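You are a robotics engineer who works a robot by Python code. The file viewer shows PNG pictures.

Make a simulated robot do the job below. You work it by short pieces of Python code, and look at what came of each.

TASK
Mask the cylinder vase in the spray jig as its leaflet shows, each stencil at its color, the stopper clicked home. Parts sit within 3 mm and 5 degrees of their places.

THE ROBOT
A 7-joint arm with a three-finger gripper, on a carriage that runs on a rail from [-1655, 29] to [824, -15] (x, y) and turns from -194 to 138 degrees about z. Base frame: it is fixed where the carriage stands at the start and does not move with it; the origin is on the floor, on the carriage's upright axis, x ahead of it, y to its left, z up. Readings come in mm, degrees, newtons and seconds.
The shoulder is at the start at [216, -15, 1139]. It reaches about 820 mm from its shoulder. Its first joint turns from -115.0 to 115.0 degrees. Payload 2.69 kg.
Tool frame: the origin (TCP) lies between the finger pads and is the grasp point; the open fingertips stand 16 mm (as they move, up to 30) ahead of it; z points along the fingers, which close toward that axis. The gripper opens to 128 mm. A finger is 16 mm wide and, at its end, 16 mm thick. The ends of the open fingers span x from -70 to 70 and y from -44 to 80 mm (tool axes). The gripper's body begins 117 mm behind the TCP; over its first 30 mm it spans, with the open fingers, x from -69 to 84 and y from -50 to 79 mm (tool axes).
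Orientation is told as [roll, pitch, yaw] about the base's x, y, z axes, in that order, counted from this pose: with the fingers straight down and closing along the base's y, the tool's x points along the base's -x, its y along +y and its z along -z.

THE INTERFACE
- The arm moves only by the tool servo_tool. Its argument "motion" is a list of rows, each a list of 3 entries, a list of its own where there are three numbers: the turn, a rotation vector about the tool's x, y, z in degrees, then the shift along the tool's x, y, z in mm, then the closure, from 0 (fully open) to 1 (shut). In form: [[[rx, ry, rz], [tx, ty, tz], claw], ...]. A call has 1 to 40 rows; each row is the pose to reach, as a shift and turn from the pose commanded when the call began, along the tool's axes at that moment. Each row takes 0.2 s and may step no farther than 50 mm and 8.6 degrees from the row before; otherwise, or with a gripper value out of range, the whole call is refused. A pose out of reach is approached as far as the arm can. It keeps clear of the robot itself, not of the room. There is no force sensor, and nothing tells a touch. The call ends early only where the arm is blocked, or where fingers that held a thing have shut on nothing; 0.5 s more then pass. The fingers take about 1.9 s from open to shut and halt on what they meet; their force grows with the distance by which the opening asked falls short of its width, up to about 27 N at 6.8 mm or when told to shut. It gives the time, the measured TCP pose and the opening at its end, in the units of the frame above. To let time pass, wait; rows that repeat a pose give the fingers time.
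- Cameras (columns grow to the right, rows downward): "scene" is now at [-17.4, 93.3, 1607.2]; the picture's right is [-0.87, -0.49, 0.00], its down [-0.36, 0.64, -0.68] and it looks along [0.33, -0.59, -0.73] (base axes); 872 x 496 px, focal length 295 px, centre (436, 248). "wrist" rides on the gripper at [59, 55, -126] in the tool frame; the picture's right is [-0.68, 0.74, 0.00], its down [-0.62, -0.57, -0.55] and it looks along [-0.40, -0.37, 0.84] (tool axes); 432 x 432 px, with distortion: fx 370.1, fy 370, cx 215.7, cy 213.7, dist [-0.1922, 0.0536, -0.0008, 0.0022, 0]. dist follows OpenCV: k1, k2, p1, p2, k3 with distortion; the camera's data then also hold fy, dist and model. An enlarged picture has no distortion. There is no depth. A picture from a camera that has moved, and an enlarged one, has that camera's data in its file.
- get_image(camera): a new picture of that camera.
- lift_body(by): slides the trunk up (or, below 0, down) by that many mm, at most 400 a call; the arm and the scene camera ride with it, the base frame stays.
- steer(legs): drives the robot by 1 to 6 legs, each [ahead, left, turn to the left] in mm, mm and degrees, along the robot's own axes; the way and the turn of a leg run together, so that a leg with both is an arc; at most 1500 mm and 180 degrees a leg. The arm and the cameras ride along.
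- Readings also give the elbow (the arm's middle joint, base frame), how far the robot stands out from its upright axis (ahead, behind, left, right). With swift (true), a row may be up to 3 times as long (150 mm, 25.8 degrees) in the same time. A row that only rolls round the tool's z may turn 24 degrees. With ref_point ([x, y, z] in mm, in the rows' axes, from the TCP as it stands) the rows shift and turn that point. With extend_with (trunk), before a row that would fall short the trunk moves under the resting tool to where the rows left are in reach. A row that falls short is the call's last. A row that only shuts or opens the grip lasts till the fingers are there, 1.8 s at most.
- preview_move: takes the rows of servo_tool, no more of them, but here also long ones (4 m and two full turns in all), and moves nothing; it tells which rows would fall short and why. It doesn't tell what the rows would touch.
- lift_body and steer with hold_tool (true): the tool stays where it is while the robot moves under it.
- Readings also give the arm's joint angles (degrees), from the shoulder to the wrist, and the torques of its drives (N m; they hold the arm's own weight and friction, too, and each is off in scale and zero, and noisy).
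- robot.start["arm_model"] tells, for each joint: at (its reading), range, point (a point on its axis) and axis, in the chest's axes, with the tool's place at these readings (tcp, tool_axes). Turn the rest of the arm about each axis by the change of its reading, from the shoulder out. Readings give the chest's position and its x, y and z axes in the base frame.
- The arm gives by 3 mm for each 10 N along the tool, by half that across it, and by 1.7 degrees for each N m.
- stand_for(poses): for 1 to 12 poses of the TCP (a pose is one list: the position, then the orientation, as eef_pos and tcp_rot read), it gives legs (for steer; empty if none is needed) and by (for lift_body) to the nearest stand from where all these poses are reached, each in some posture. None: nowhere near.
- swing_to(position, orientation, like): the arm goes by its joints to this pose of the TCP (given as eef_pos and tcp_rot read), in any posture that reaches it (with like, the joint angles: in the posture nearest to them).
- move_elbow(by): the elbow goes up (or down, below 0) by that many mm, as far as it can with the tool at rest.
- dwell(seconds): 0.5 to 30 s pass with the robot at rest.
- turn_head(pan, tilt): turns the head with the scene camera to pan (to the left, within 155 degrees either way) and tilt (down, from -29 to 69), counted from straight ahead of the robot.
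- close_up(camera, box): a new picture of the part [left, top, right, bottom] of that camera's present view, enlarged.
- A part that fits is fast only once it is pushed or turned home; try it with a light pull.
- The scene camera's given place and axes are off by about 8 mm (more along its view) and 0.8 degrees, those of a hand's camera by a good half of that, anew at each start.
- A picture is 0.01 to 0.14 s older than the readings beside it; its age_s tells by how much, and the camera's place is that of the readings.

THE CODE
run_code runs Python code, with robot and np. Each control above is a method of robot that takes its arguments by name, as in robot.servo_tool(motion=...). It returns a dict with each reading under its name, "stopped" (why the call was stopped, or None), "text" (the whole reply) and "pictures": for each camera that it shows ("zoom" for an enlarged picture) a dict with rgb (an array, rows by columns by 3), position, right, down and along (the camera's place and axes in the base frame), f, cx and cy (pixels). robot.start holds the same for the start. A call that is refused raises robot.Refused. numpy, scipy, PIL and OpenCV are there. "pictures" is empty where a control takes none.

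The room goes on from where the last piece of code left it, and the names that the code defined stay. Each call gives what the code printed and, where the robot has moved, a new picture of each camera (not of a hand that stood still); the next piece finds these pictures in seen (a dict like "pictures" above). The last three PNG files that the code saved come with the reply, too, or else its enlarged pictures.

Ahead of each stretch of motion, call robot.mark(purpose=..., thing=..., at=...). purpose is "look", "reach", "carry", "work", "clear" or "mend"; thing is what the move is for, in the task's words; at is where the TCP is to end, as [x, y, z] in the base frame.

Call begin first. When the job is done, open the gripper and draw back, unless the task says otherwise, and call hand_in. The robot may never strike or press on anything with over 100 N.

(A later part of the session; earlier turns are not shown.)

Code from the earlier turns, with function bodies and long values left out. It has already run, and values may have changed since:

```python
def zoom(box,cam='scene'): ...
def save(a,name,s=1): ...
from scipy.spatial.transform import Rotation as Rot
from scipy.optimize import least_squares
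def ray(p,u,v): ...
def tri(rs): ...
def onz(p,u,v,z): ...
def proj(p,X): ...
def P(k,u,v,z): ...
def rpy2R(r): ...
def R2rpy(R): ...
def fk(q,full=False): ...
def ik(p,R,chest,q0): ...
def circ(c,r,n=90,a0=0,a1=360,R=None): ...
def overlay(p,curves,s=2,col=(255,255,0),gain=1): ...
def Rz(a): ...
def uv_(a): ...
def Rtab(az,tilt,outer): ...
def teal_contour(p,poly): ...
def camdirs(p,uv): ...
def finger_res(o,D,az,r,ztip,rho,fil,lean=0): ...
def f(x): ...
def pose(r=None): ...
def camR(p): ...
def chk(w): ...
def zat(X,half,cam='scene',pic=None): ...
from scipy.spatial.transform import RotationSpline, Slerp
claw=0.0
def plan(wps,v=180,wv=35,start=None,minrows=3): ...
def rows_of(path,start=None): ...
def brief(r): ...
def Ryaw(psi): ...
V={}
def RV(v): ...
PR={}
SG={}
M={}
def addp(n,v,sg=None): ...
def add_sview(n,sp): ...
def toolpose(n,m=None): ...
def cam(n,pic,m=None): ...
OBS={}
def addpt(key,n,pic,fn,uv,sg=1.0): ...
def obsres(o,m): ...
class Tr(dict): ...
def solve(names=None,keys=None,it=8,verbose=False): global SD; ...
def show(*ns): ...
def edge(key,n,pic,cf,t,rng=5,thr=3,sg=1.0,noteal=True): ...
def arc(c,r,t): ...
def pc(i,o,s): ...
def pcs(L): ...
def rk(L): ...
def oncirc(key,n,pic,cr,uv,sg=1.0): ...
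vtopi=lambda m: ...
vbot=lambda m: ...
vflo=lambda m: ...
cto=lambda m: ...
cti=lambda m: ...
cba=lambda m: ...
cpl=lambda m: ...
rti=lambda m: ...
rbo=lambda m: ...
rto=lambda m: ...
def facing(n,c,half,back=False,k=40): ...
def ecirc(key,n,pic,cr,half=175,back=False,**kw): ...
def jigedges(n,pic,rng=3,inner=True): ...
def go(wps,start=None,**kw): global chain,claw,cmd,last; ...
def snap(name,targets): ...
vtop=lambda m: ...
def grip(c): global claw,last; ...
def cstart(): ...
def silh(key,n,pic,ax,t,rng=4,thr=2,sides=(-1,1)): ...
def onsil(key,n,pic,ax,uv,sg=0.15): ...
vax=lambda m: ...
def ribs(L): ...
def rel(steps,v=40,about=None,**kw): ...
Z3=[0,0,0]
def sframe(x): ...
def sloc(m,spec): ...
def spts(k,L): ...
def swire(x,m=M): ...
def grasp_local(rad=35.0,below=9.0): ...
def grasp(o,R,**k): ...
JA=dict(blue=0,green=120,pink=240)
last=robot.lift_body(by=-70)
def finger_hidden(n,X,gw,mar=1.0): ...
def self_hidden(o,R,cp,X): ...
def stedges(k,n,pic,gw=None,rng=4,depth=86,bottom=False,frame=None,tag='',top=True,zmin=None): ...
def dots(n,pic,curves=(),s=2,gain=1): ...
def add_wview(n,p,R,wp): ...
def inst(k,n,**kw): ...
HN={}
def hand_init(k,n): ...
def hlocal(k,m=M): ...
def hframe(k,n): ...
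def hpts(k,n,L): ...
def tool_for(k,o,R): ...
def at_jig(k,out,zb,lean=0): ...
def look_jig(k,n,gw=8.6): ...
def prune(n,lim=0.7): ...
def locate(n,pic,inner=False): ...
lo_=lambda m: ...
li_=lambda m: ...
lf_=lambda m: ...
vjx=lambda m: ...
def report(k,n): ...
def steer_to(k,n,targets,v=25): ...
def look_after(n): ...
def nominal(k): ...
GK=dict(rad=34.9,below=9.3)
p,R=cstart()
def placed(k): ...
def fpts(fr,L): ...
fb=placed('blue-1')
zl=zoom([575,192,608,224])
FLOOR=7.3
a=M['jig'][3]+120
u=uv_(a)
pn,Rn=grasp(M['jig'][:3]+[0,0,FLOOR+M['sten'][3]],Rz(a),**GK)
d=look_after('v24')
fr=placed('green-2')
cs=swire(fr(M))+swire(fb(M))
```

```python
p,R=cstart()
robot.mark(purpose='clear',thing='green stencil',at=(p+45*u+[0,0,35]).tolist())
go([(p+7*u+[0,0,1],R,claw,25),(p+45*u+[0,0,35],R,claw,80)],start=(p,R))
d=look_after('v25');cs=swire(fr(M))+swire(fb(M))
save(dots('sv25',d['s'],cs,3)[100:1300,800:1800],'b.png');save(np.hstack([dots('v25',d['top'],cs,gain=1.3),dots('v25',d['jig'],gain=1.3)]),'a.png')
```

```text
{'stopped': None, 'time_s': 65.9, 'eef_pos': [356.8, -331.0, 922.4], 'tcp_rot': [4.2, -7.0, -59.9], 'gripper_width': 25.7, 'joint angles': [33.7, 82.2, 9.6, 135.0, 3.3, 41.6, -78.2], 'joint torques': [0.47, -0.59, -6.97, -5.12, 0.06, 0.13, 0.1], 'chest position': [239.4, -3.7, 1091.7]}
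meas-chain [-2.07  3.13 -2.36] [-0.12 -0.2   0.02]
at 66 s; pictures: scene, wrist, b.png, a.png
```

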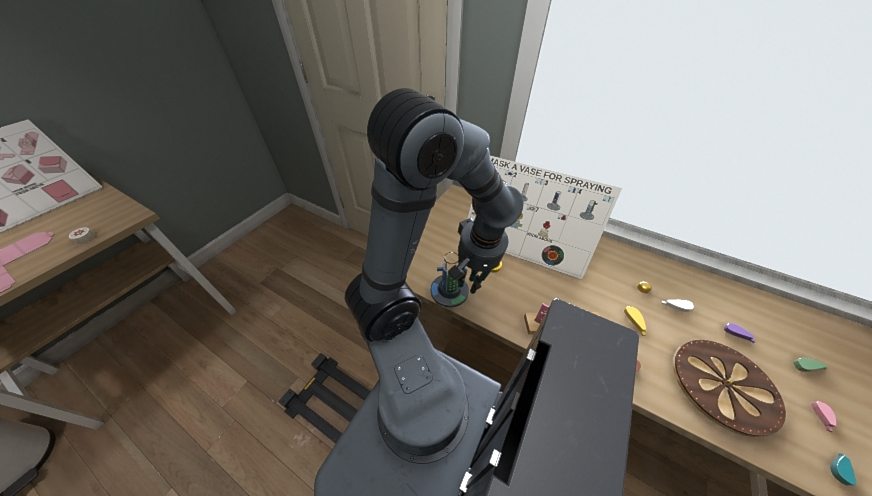

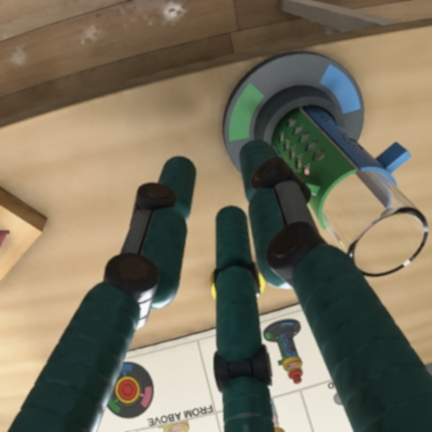

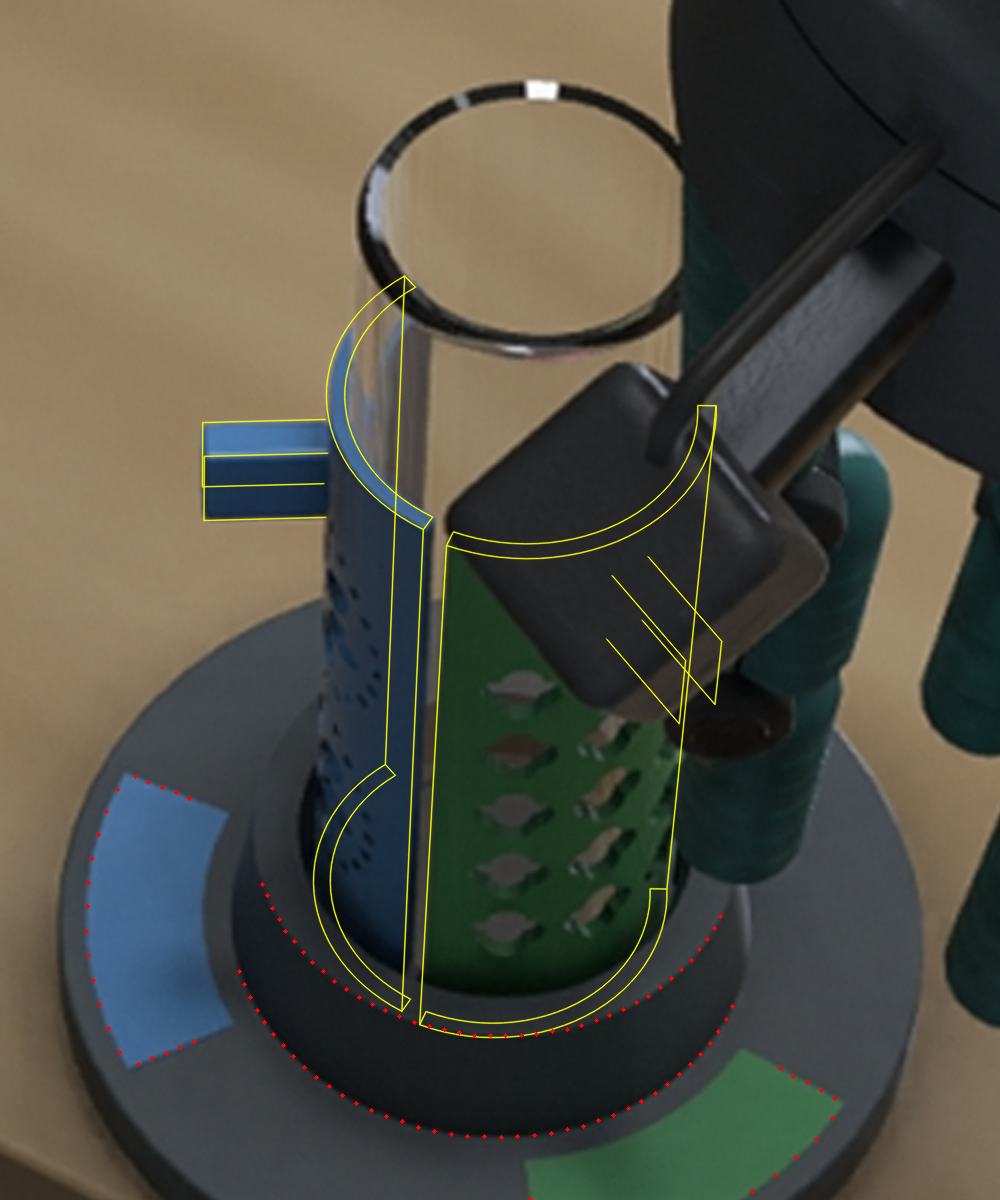

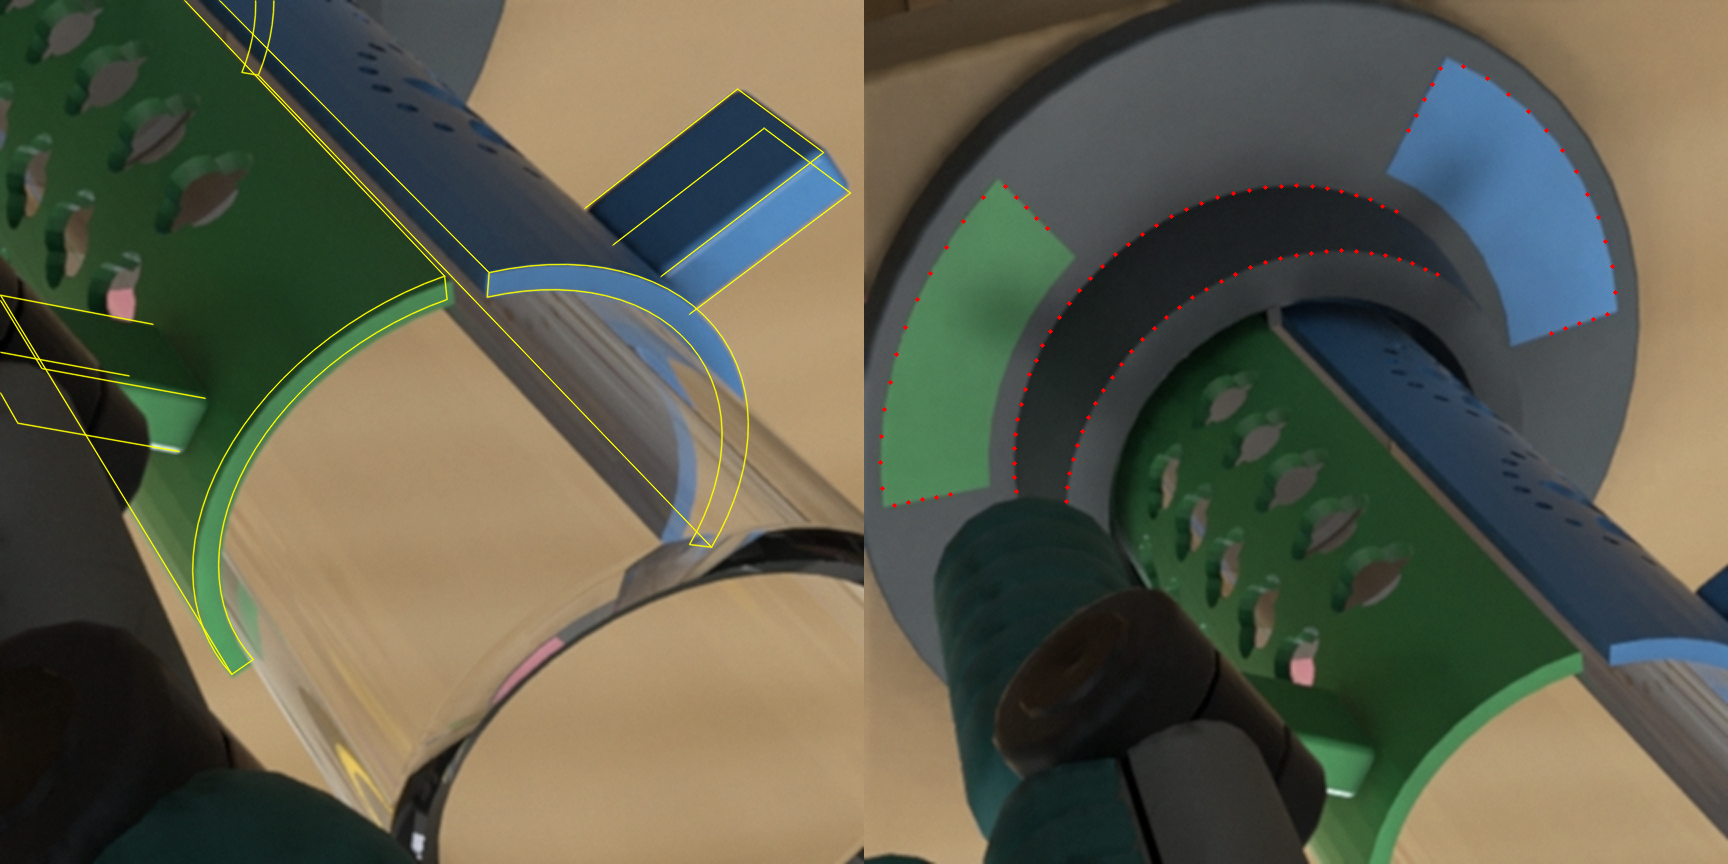

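```python
pg,Rg=grasp(*sframe(M['pink']),**GK)
for extra in (0,3,6,10,15):
    L_=[(pg-50*Rg[:,2],Rg,.8),(pg,Rg,.8),(pg+[0,0,45],Rg,.8)]
    for o,a in (([280,-450,915],190),([420,-440,912],262),([434,-381,907],270.3+extra),([433.8,-375.6,885],270.3+extra)):
        a_,b_=grasp(np.array(o,float),Rz(a),**GK);L_.append((a_,b_,.8))
    print(extra,robot.preview_move(motion=rows_of(L_,cstart()))['text'])
a_,b_=grasp(np.array([434,-381,907.]),Rz(270.3),**GK)
for q1 in (20,30,40,50):
    s=least_squares(lambda x:np.r_[fk(np.r_[q1,x])[0]+last['chest position']-a_,300*Rot.from_matrix(fk(np.r_[q1,x])[1]@b_.T).as_rotvec()],[58,31,102,-17,63,-167]);print(q1,s.x)
```

```text
0 every row is in reach
3 every row is in reach
6 every row is in reach
10 every row is in reach
15 every row is in reach
20 [  71.76   36.61   90.63  -20.12   71.47 -171.67]
30 [  60.14   32.27   99.05  -18.22   66.48 -168.54]
40 [  47.64   28.65  105.94  -16.53   62.51 -165.06]
50 [  34.26   25.82  111.23  -14.98   59.53 -161.18]
at 66 s; pictures: scene, wrist
```

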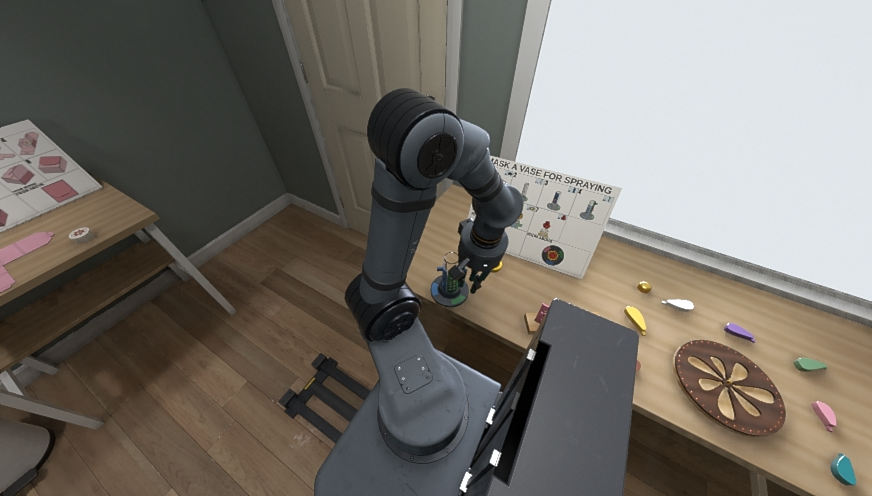

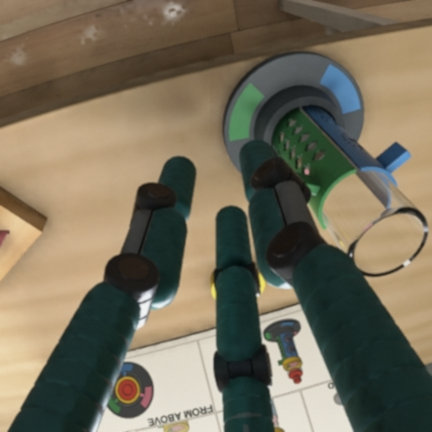

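```python
robot.mark(purpose='reach',thing='pink stencil',at=pg.tolist())
p,R=cstart();sl=Slerp([0,1],Rot.from_matrix([R,Rg]))
go([([175,-358,937],sl(0.88).as_matrix(),0.79),(pg-46*Rg[:,2],Rg,0.79,100)],start=cstart(),v=180)
d=snap('v26',dict(top=([148,-390,845],68)));gw=last['gripper_width']
for rng in (10,5,3):
    stedges('pink','v26',d['top'],gw,rng);solve(['d_v26'])
show('d_v26')
save(dots('v26',d['top'],swire(M['pink'])),'a.png')
```

```text
{'stopped': None, 'time_s': 68.3, 'eef_pos': [133.6, -367.9, 916.9], 'tcp_rot': [5.0, -9.0, -89.5], 'gripper_width': 25.7, 'joint angles': [59.5, 86.2, 23.1, 114.7, 2.3, 49.4, -80.7], 'joint torques': [-0.04, 0.36, -10.48, -5.11, 0.27, -0.02, 0.01], 'chest position': [239.1, -3.9, 1091.7]}
meas-chain [-1.39  2.22 -2.7 ] [0.03 0.05 0.1 ]
d_v26 [-0.78  1.04 -1.11  0.02 -0.07  0.  ] +- [0.12 0.27 0.4  0.09 0.07 0.09]
at 68 s; pictures: scene, wrist, a.png
```

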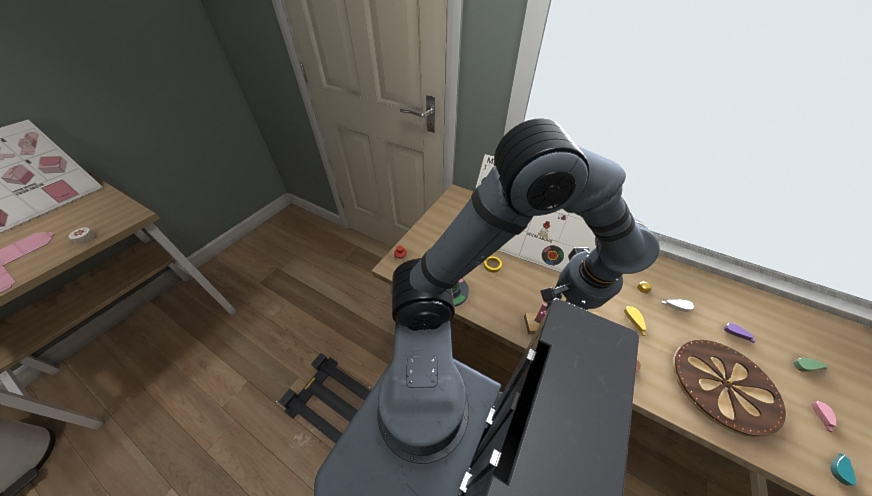

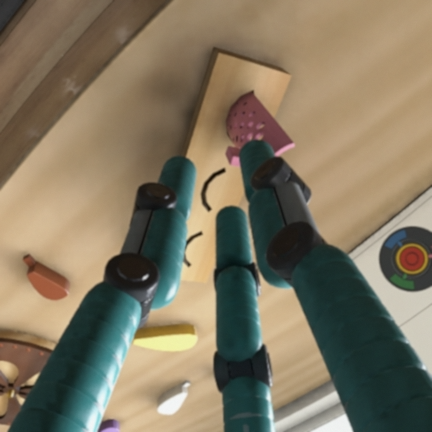

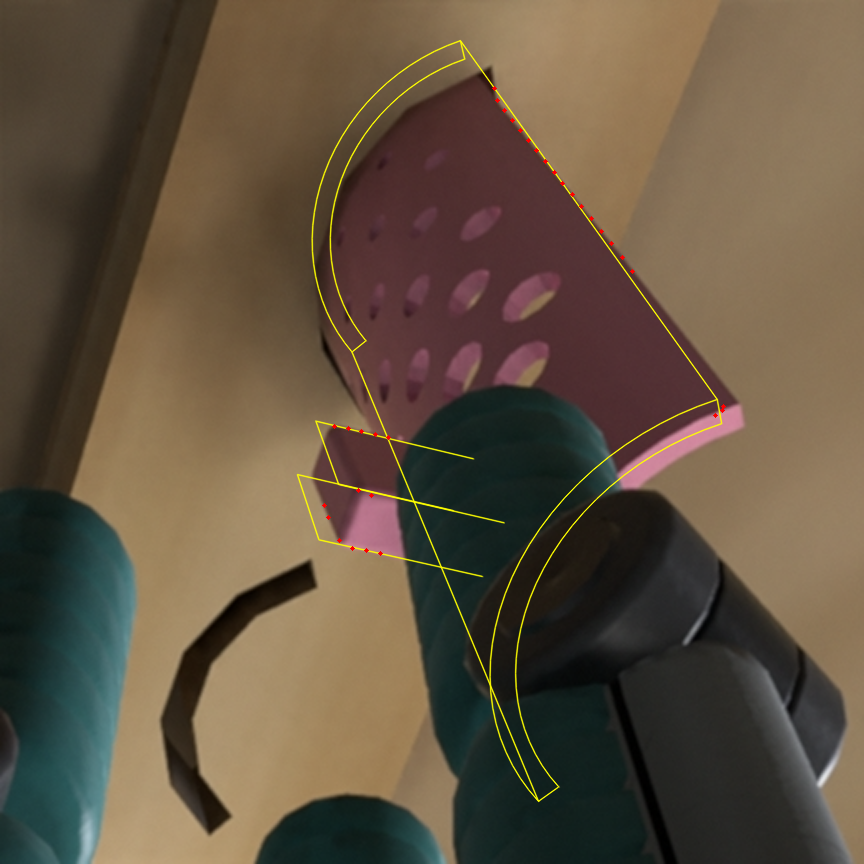

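```python
for k in [k for k in OBS if k.endswith('_v26')]: OBS.pop(k)
M['d_v26'][:]=0
o,Rb=sframe(M['pink']);ft=o-Rb[:,2]*95
addp('pink2',[ft[0],ft[1],M['blue'][2],0,0,120.7],[1.5,1.5,.4,1,1,.7])
addpt('pink2_v26','v26',d['top'],spts('pink2',[('o',-1),('i',-1),('t',1,-1,1),('t',1,1,1),('t',1,1,0)]),np.array([(740,403),(745,428),(333,426),(312,478),(339,545)])/2,1)
d['rack']=zat([150,-400,775],80,'wrist',cam('v26',d['w']))
solve(['pink2','d_v26'])
for rng in (4,2.5):
    stedges('pink2','v26',d['top'],gw,rng,depth=80);solve(['pink2','d_v26'])
show('pink2','d_v26');print(PR['pink2'])
rc=[rk([(0,0,1),(1,0,1),(1,1,1),(0,1,1),(0,0,1)])(M)]
save(np.hstack([dots('v26',d['top'],swire(M['pink2'])),dots('v26',d['rack'],rc)]),'a.png')
```

```text
pink2 [ 161.84 -415.84  868.62    0.84    0.16  120.45] +- [0.53 0.56 0.36 0.52 0.14 0.24]
d_v26 [ 0.   -0.01 -0.26 -0.    0.    0.  ] +- [0.52 0.52 0.43 0.09 0.09 0.09]
[ 161.87 -415.93  868.48    0.      0.    120.7 ]
at 68 s; pictures: a.png
```

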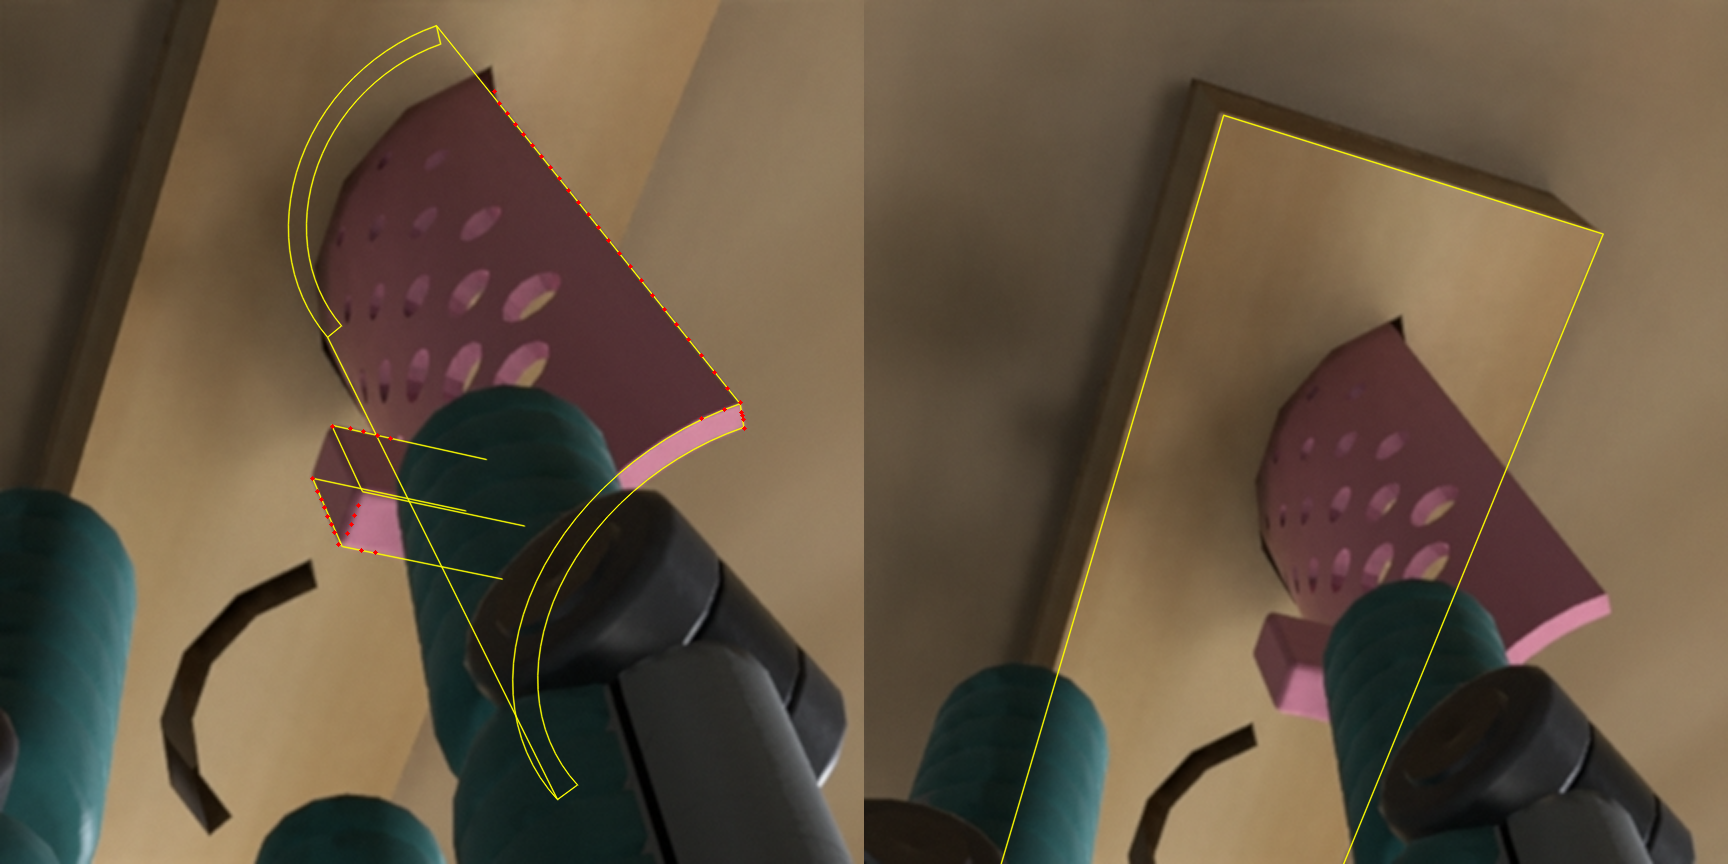

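```python
SG['pink2'][3:5]=0.3;solve(['pink2','d_v26']);show('pink2')
o,Rb=sframe(M['pink2']);pg,Rg=grasp(o,Rb,**GK)
robot.mark(purpose='reach',thing='pink stencil',at=pg.tolist())
cp_=Rb@[0.4,0.8,0.3]
go([(pg+cp_-24*Rg[:,2],Rg,0.81),(pg+cp_,Rg,0.83)],start=toolpose('v26'),v=60)
d=snap('v27',dict(top=([148,-392,845],85)));gw=last['gripper_width']
for rng in (8,3):
    stedges('pink2','v27',d['top'],gw,rng,depth=80);solve(['d_v27'])
e=inst('pink2','v27',**GK);show('d_v27');ims=[dots('v27',d['top'],swire(M['pink2']))]
if np.linalg.norm(e[:2])<1.1 and abs(e[2])<1.5:
    grip(0.975);d=snap('v28',dict(top=([148,-392,845],85)));ims.append(dots('v27',d['top'],swire(M['pink2'])))
save(np.hstack(ims),'a.png')
```

```text
pink2 [ 161.82 -415.81  868.72    0.2     0.14  120.38] +- [0.53 0.56 0.35 0.27 0.13 0.23]
{'stopped': None, 'time_s': 69.9, 'eef_pos': [139.9, -378.8, 872.6], 'tcp_rot': [4.0, -6.5, -90.2], 'gripper_width': 22.4, 'joint angles': [56.8, 84.8, 30.6, 114.4, 2.9, 40.4, -72.9], 'joint torques': [0.48, -0.41, -10.78, -5.23, 0.07, -0.02, 0.07], 'chest position': [239.6, -3.6, 1091.7]}
meas-chain [-0.58  2.27 -3.32] [ 0.28 -0.11 -0.2 ]
grip error (radial,side,up) [ 0.1   0.96 -0.41] rot [-0.1  -0.19 -0.27]
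d_v27 [-0.68 -0.14 -0.42 -0.    0.06 -0.01] +- [0.11 0.21 0.33 0.09 0.08 0.09]
{'stopped': None, 'time_s': 71.0, 'eef_pos': [139.9, -379.0, 872.5], 'tcp_rot': [4.0, -6.5, -90.2], 'gripper_width': 8.6, 'joint angles': [56.8, 84.8, 30.6, 114.4, 3.0, 40.4, -73.0], 'joint torques': [0.42, -0.29, -11.08, -4.85, 0.07, -0.01, 0.06], 'chest position': [239.4, -3.7, 1091.7]}
at 71 s; pictures: scene, wrist, a.png
```

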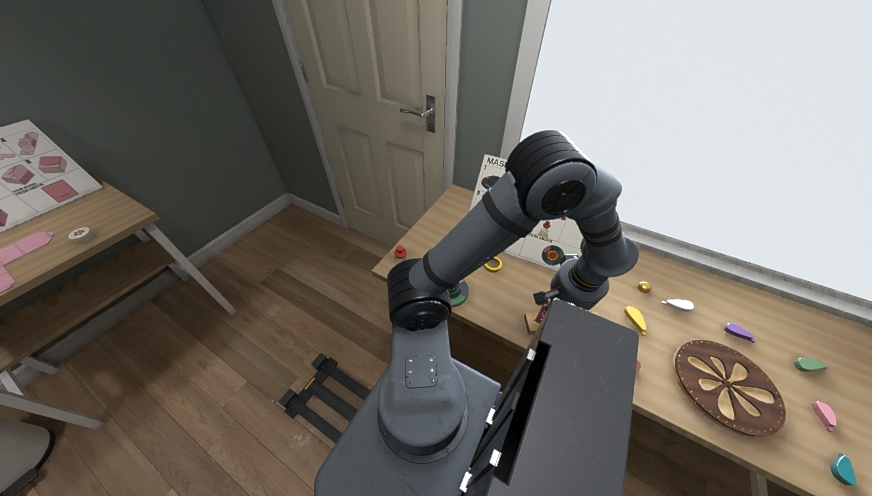

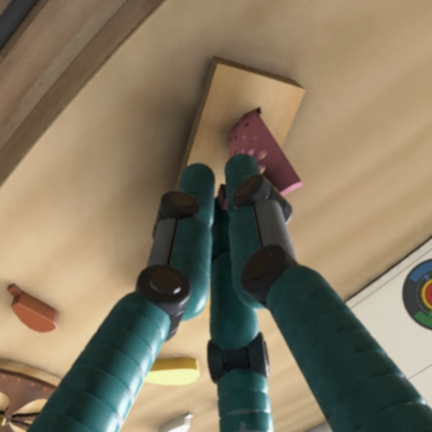

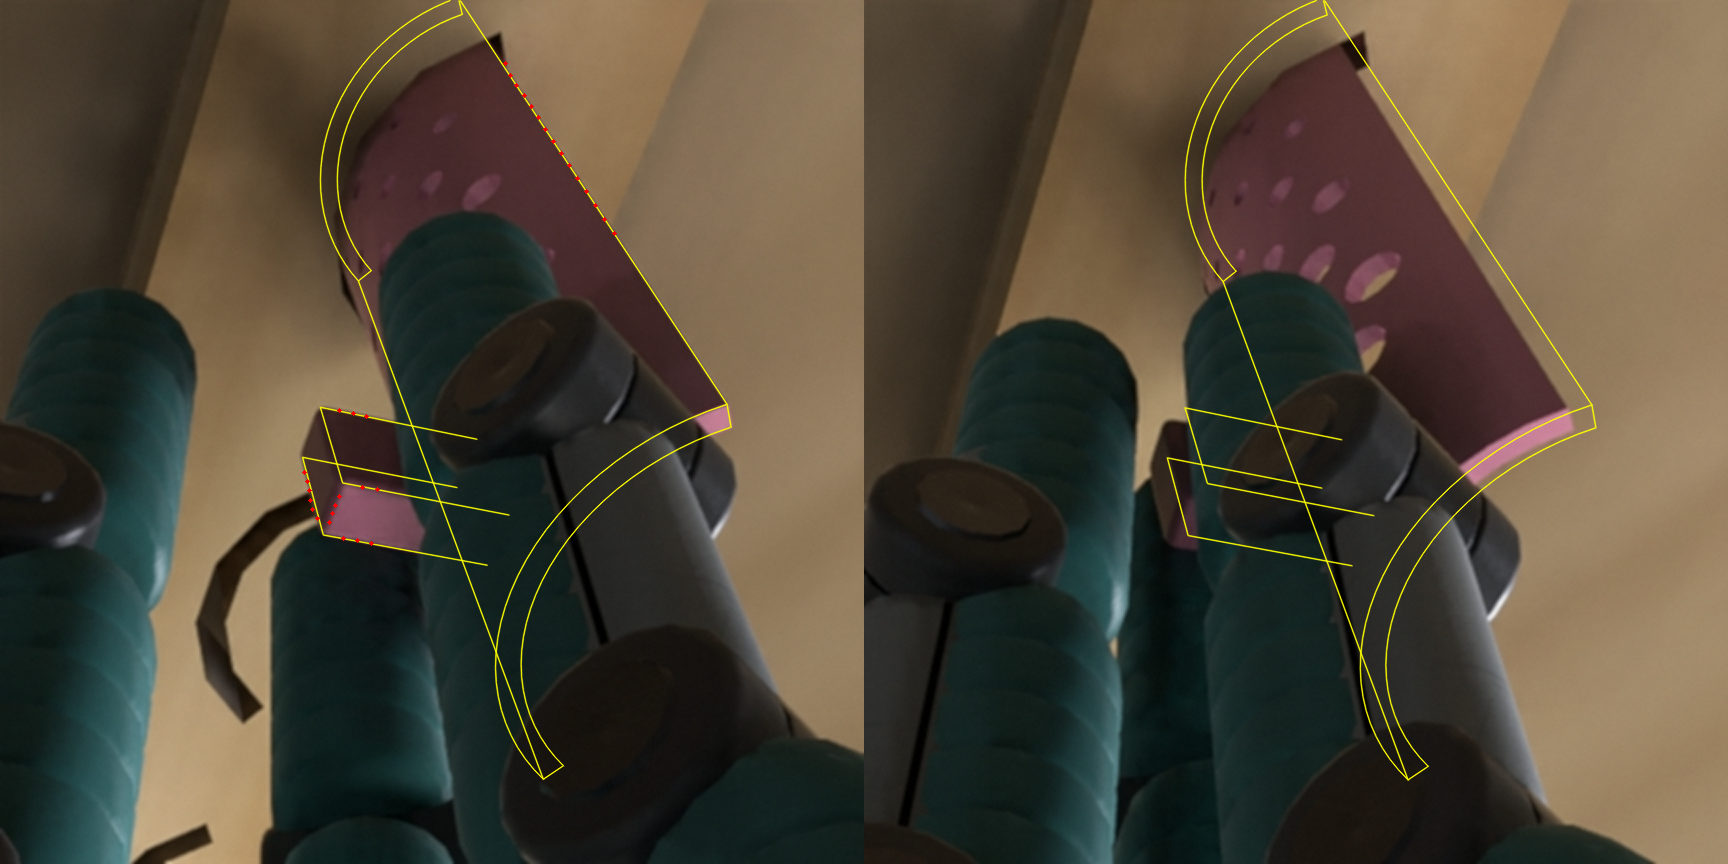

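```python
p,R=toolpose('v27');o,Rb=sframe(M['pink2']);HN['pink']=(R.T@(o-p),R.T@Rb);addp('h_pink',[1.8,0.9,0.3,0,0.6,1],[1,.7,1,.7,2,2])
robot.mark(purpose='carry',thing='pink stencil',at=at_jig('pink',0,779.4)[0].tolist())
rel([([0.3,0,10],Z3,claw),([0.3,0,45],Z3,claw)],v=45)
d=snap('v29',{});o,Rh=hframe('pink','v29')(M);d['top']=zat(o+Rh@[24,-2,-40],75,'wrist',cam('v29',d['w']))
d['rack']=zat([150,-400,775],80,'wrist',cam('v29',d['w']))
save(np.hstack([dots('v29',d['top'],swire(hframe('pink','v29')(M)),gain=1.3),dots('v29',d['rack'],rc)]),'a.png')
```

```text
{'stopped': None, 'time_s': 72.9, 'eef_pos': [139.2, -378.2, 918.7], 'tcp_rot': [3.9, -6.6, -90.1], 'gripper_width': 8.6, 'joint angles': [58.6, 82.8, 23.6, 112.7, -2.2, 50.4, -72.6], 'joint torques': [0.85, -0.66, -9.99, -5.74, 0.09, 0.06, 0.05], 'chest position': [239.5, -3.7, 1091.7]}
meas-chain [-1.63  2.87 -2.22] [ 0.18 -0.01 -0.11]
at 73 s; pictures: scene, wrist, a.png
```

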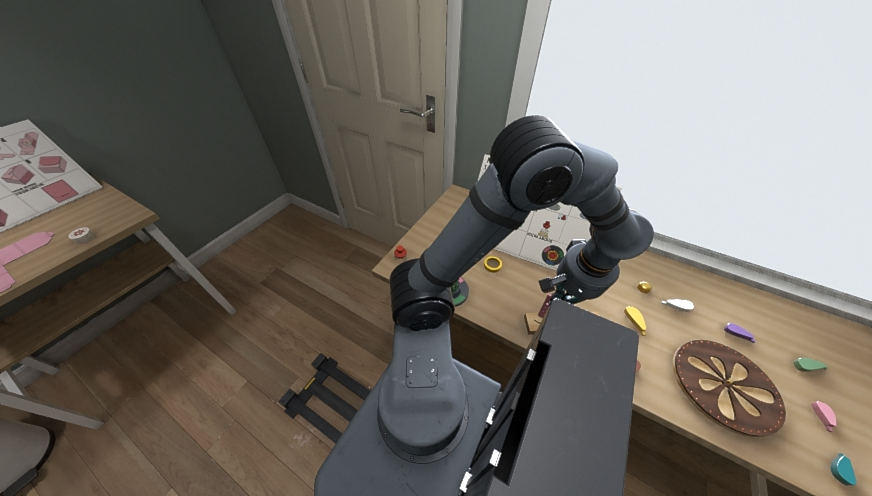

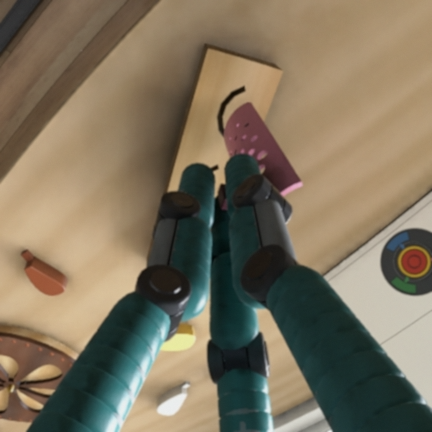

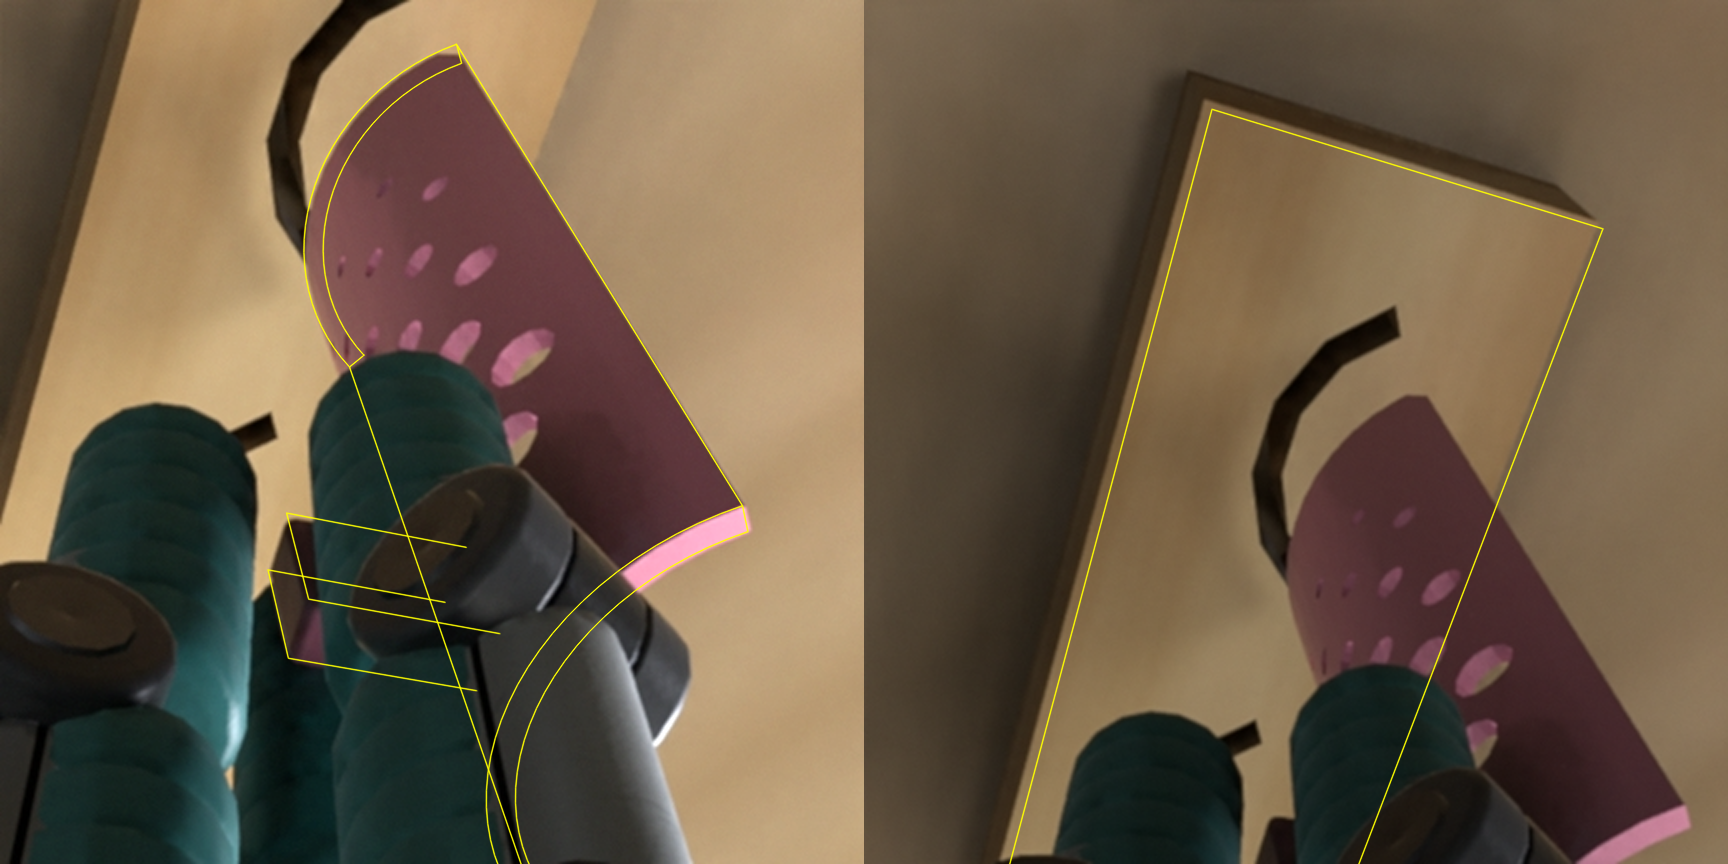

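```python
addpt('pinkh_v29','v29',d['top'],hpts('pink','v29',[('o',-1),('i',-1),('t',1,-1,1),('t',1,1,0)]),np.array([(746,506),(751,531),(289,518),(290,663)])/2,.6)
solve(['h_pink'])
for rng in (4,2.5):
    stedges('pink','v29',d['top'],8.6,rng,depth=98,bottom=True,frame=hframe('pink','v29'),tag='h');solve(['h_pink'])
show('h_pink')
for k in JA: print(k,hlocal(k)[0],Rot.from_matrix(grasp_local()[1]@hlocal(k)[1]).as_rotvec(degrees=True))
wps=[tool_for('pink',np.array([280,-448,925.]),Rz(192))+(claw,),tool_for('pink',np.array([412,-446,920.]),Rz(262))+(claw,),at_jig('pink',32,807)+(claw,100),at_jig('pink',6,801)+(claw,45)]
path=plan(wps,start=cstart(),v=170,wv=40);t_=robot.preview_move(motion=rows_of(path,cstart()))['text'];print(len(path),t_)
assert 'every row' in t_
go(wps,start=cstart(),v=170,wv=40)
d=look_jig('pink','v30');show('d_v30');locate('sv30',d['s']);report('pink','v30')
cs=swire(hframe('pink','v30')(M))
save(np.hstack([dots('v30',d[k],cs+swire(fr(M)),gain=1.3) for k in('jig','top')]),'a.png');save(dots('sv30',d['s'],cs,3)[100:1300,800:1800],'b.png')
```

```text
h_pink [1.78 0.84 1.11 0.3  0.6  1.62] +- [0.11 0.12 0.26 0.08 0.06 0.18]
blue [-36.28  20.93   7.36] [ 0.25  0.8  -0.31]
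green [-34.69  19.95   7.48] [ 0.26  1.23 -0.56]
pink [-34.73  21.66   7.71] [0.4  0.79 1.9 ]
25 every row is in reach
{'stopped': None, 'time_s': 78.3, 'eef_pos': [434.4, -423.6, 907.6], 'tcp_rot': [4.2, -6.0, 57.9], 'gripper_width': 8.6, 'joint angles': [45.9, 39.5, 26.4, 111.0, -15.2, 58.2, -159.2], 'joint torques': [0.34, -0.37, -10.4, -5.39, -0.04, 0.15, 0.09], 'chest position': [239.4, -3.5, 1091.7]}
meas-chain [-0.94  1.64 -3.44] [ 0.13  0.15 -0.3 ]
d_v30 [-0.19 -0.12 -0.13 -0.    0.01  0.03] +- [0.21 0.2  0.32 0.08 0.08 0.07]
pink foot (out,side,up) [ 6.07  0.03 28.  ] top [  6.21   0.39 133.36] rot [-0.2   0.08 -0.21]
at 78 s; pictures: scene, wrist, a.png, b.png
```

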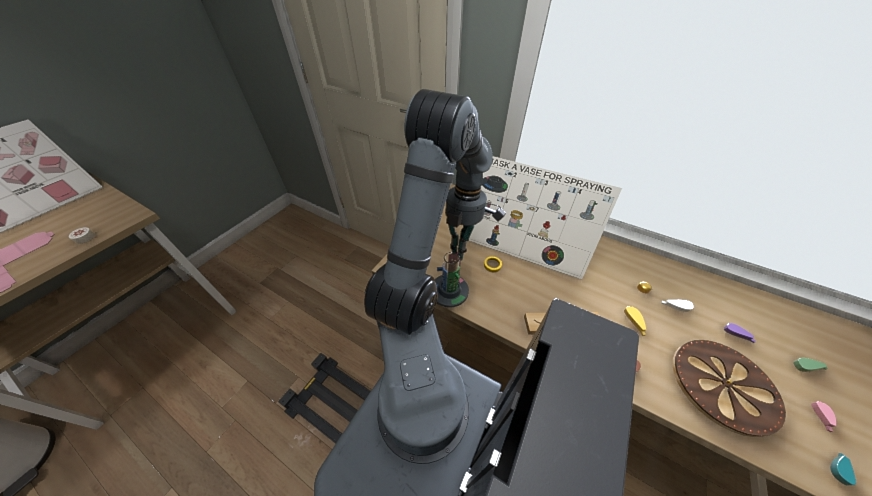

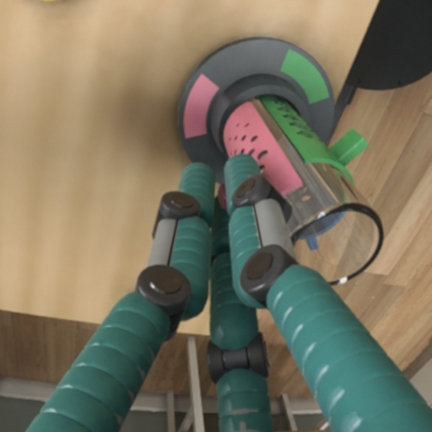

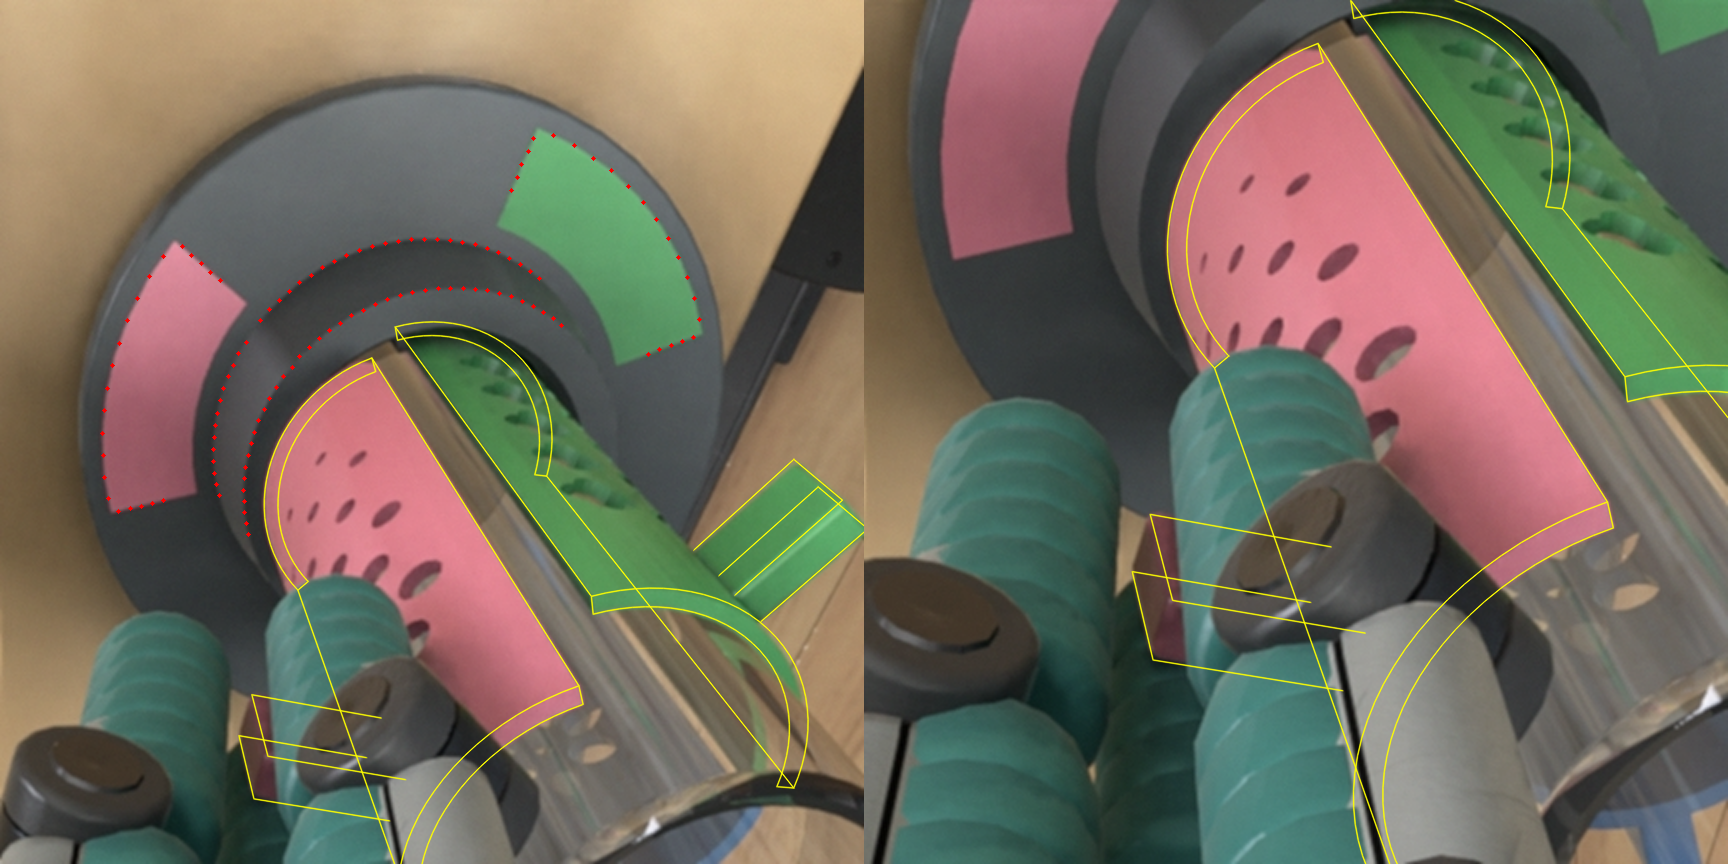

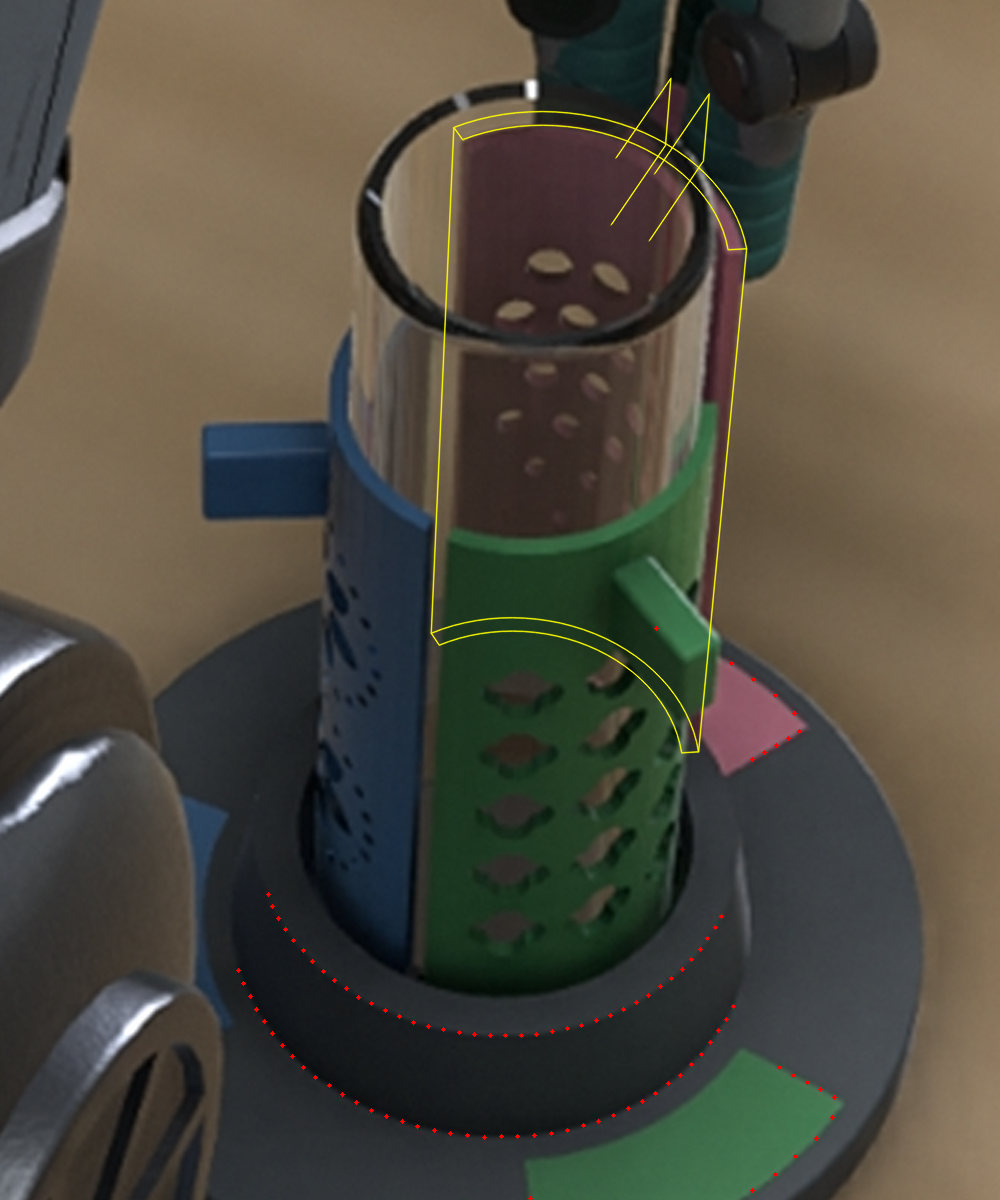

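```python
steer_to('pink','v30',[(1.4,0.1,24,0),(1.0,0.1,19.3,0)])
d=look_jig('pink','v31');report('pink','v31');locate('sv31',d['s'])
cs=swire(hframe('pink','v31')(M))
save(dots('sv31',d['s'],cs,3)[100:1300,800:1800],'b.png');save(np.hstack([dots('v31',d['top'],cs,gain=1.2),dots('v31',d['bot'],gain=1.3)]),'a.png')
```

```text
{'stopped': None, 'time_s': 79.6, 'eef_pos': [433.2, -418.4, 900.0], 'tcp_rot': [4.1, -5.9, 58.4], 'gripper_width': 8.6, 'joint angles': [45.3, 40.2, 26.8, 112.8, -14.6, 55.6, -159.1], 'joint torques': [0.49, 0.06, -10.53, -4.82, 0.02, 0.06, 0.04], 'chest position': [239.4, -3.7, 1091.7]}
meas-chain [-1.87  1.64 -2.36] [ 0.06  0.32 -0.02]
pink foot (out,side,up) [ 1.11 -0.6  20.21] top [  1.05  -0.3  125.58] rot [-0.16 -0.03  0.31]
at 80 s; pictures: scene, wrist, b.png, a.png
```

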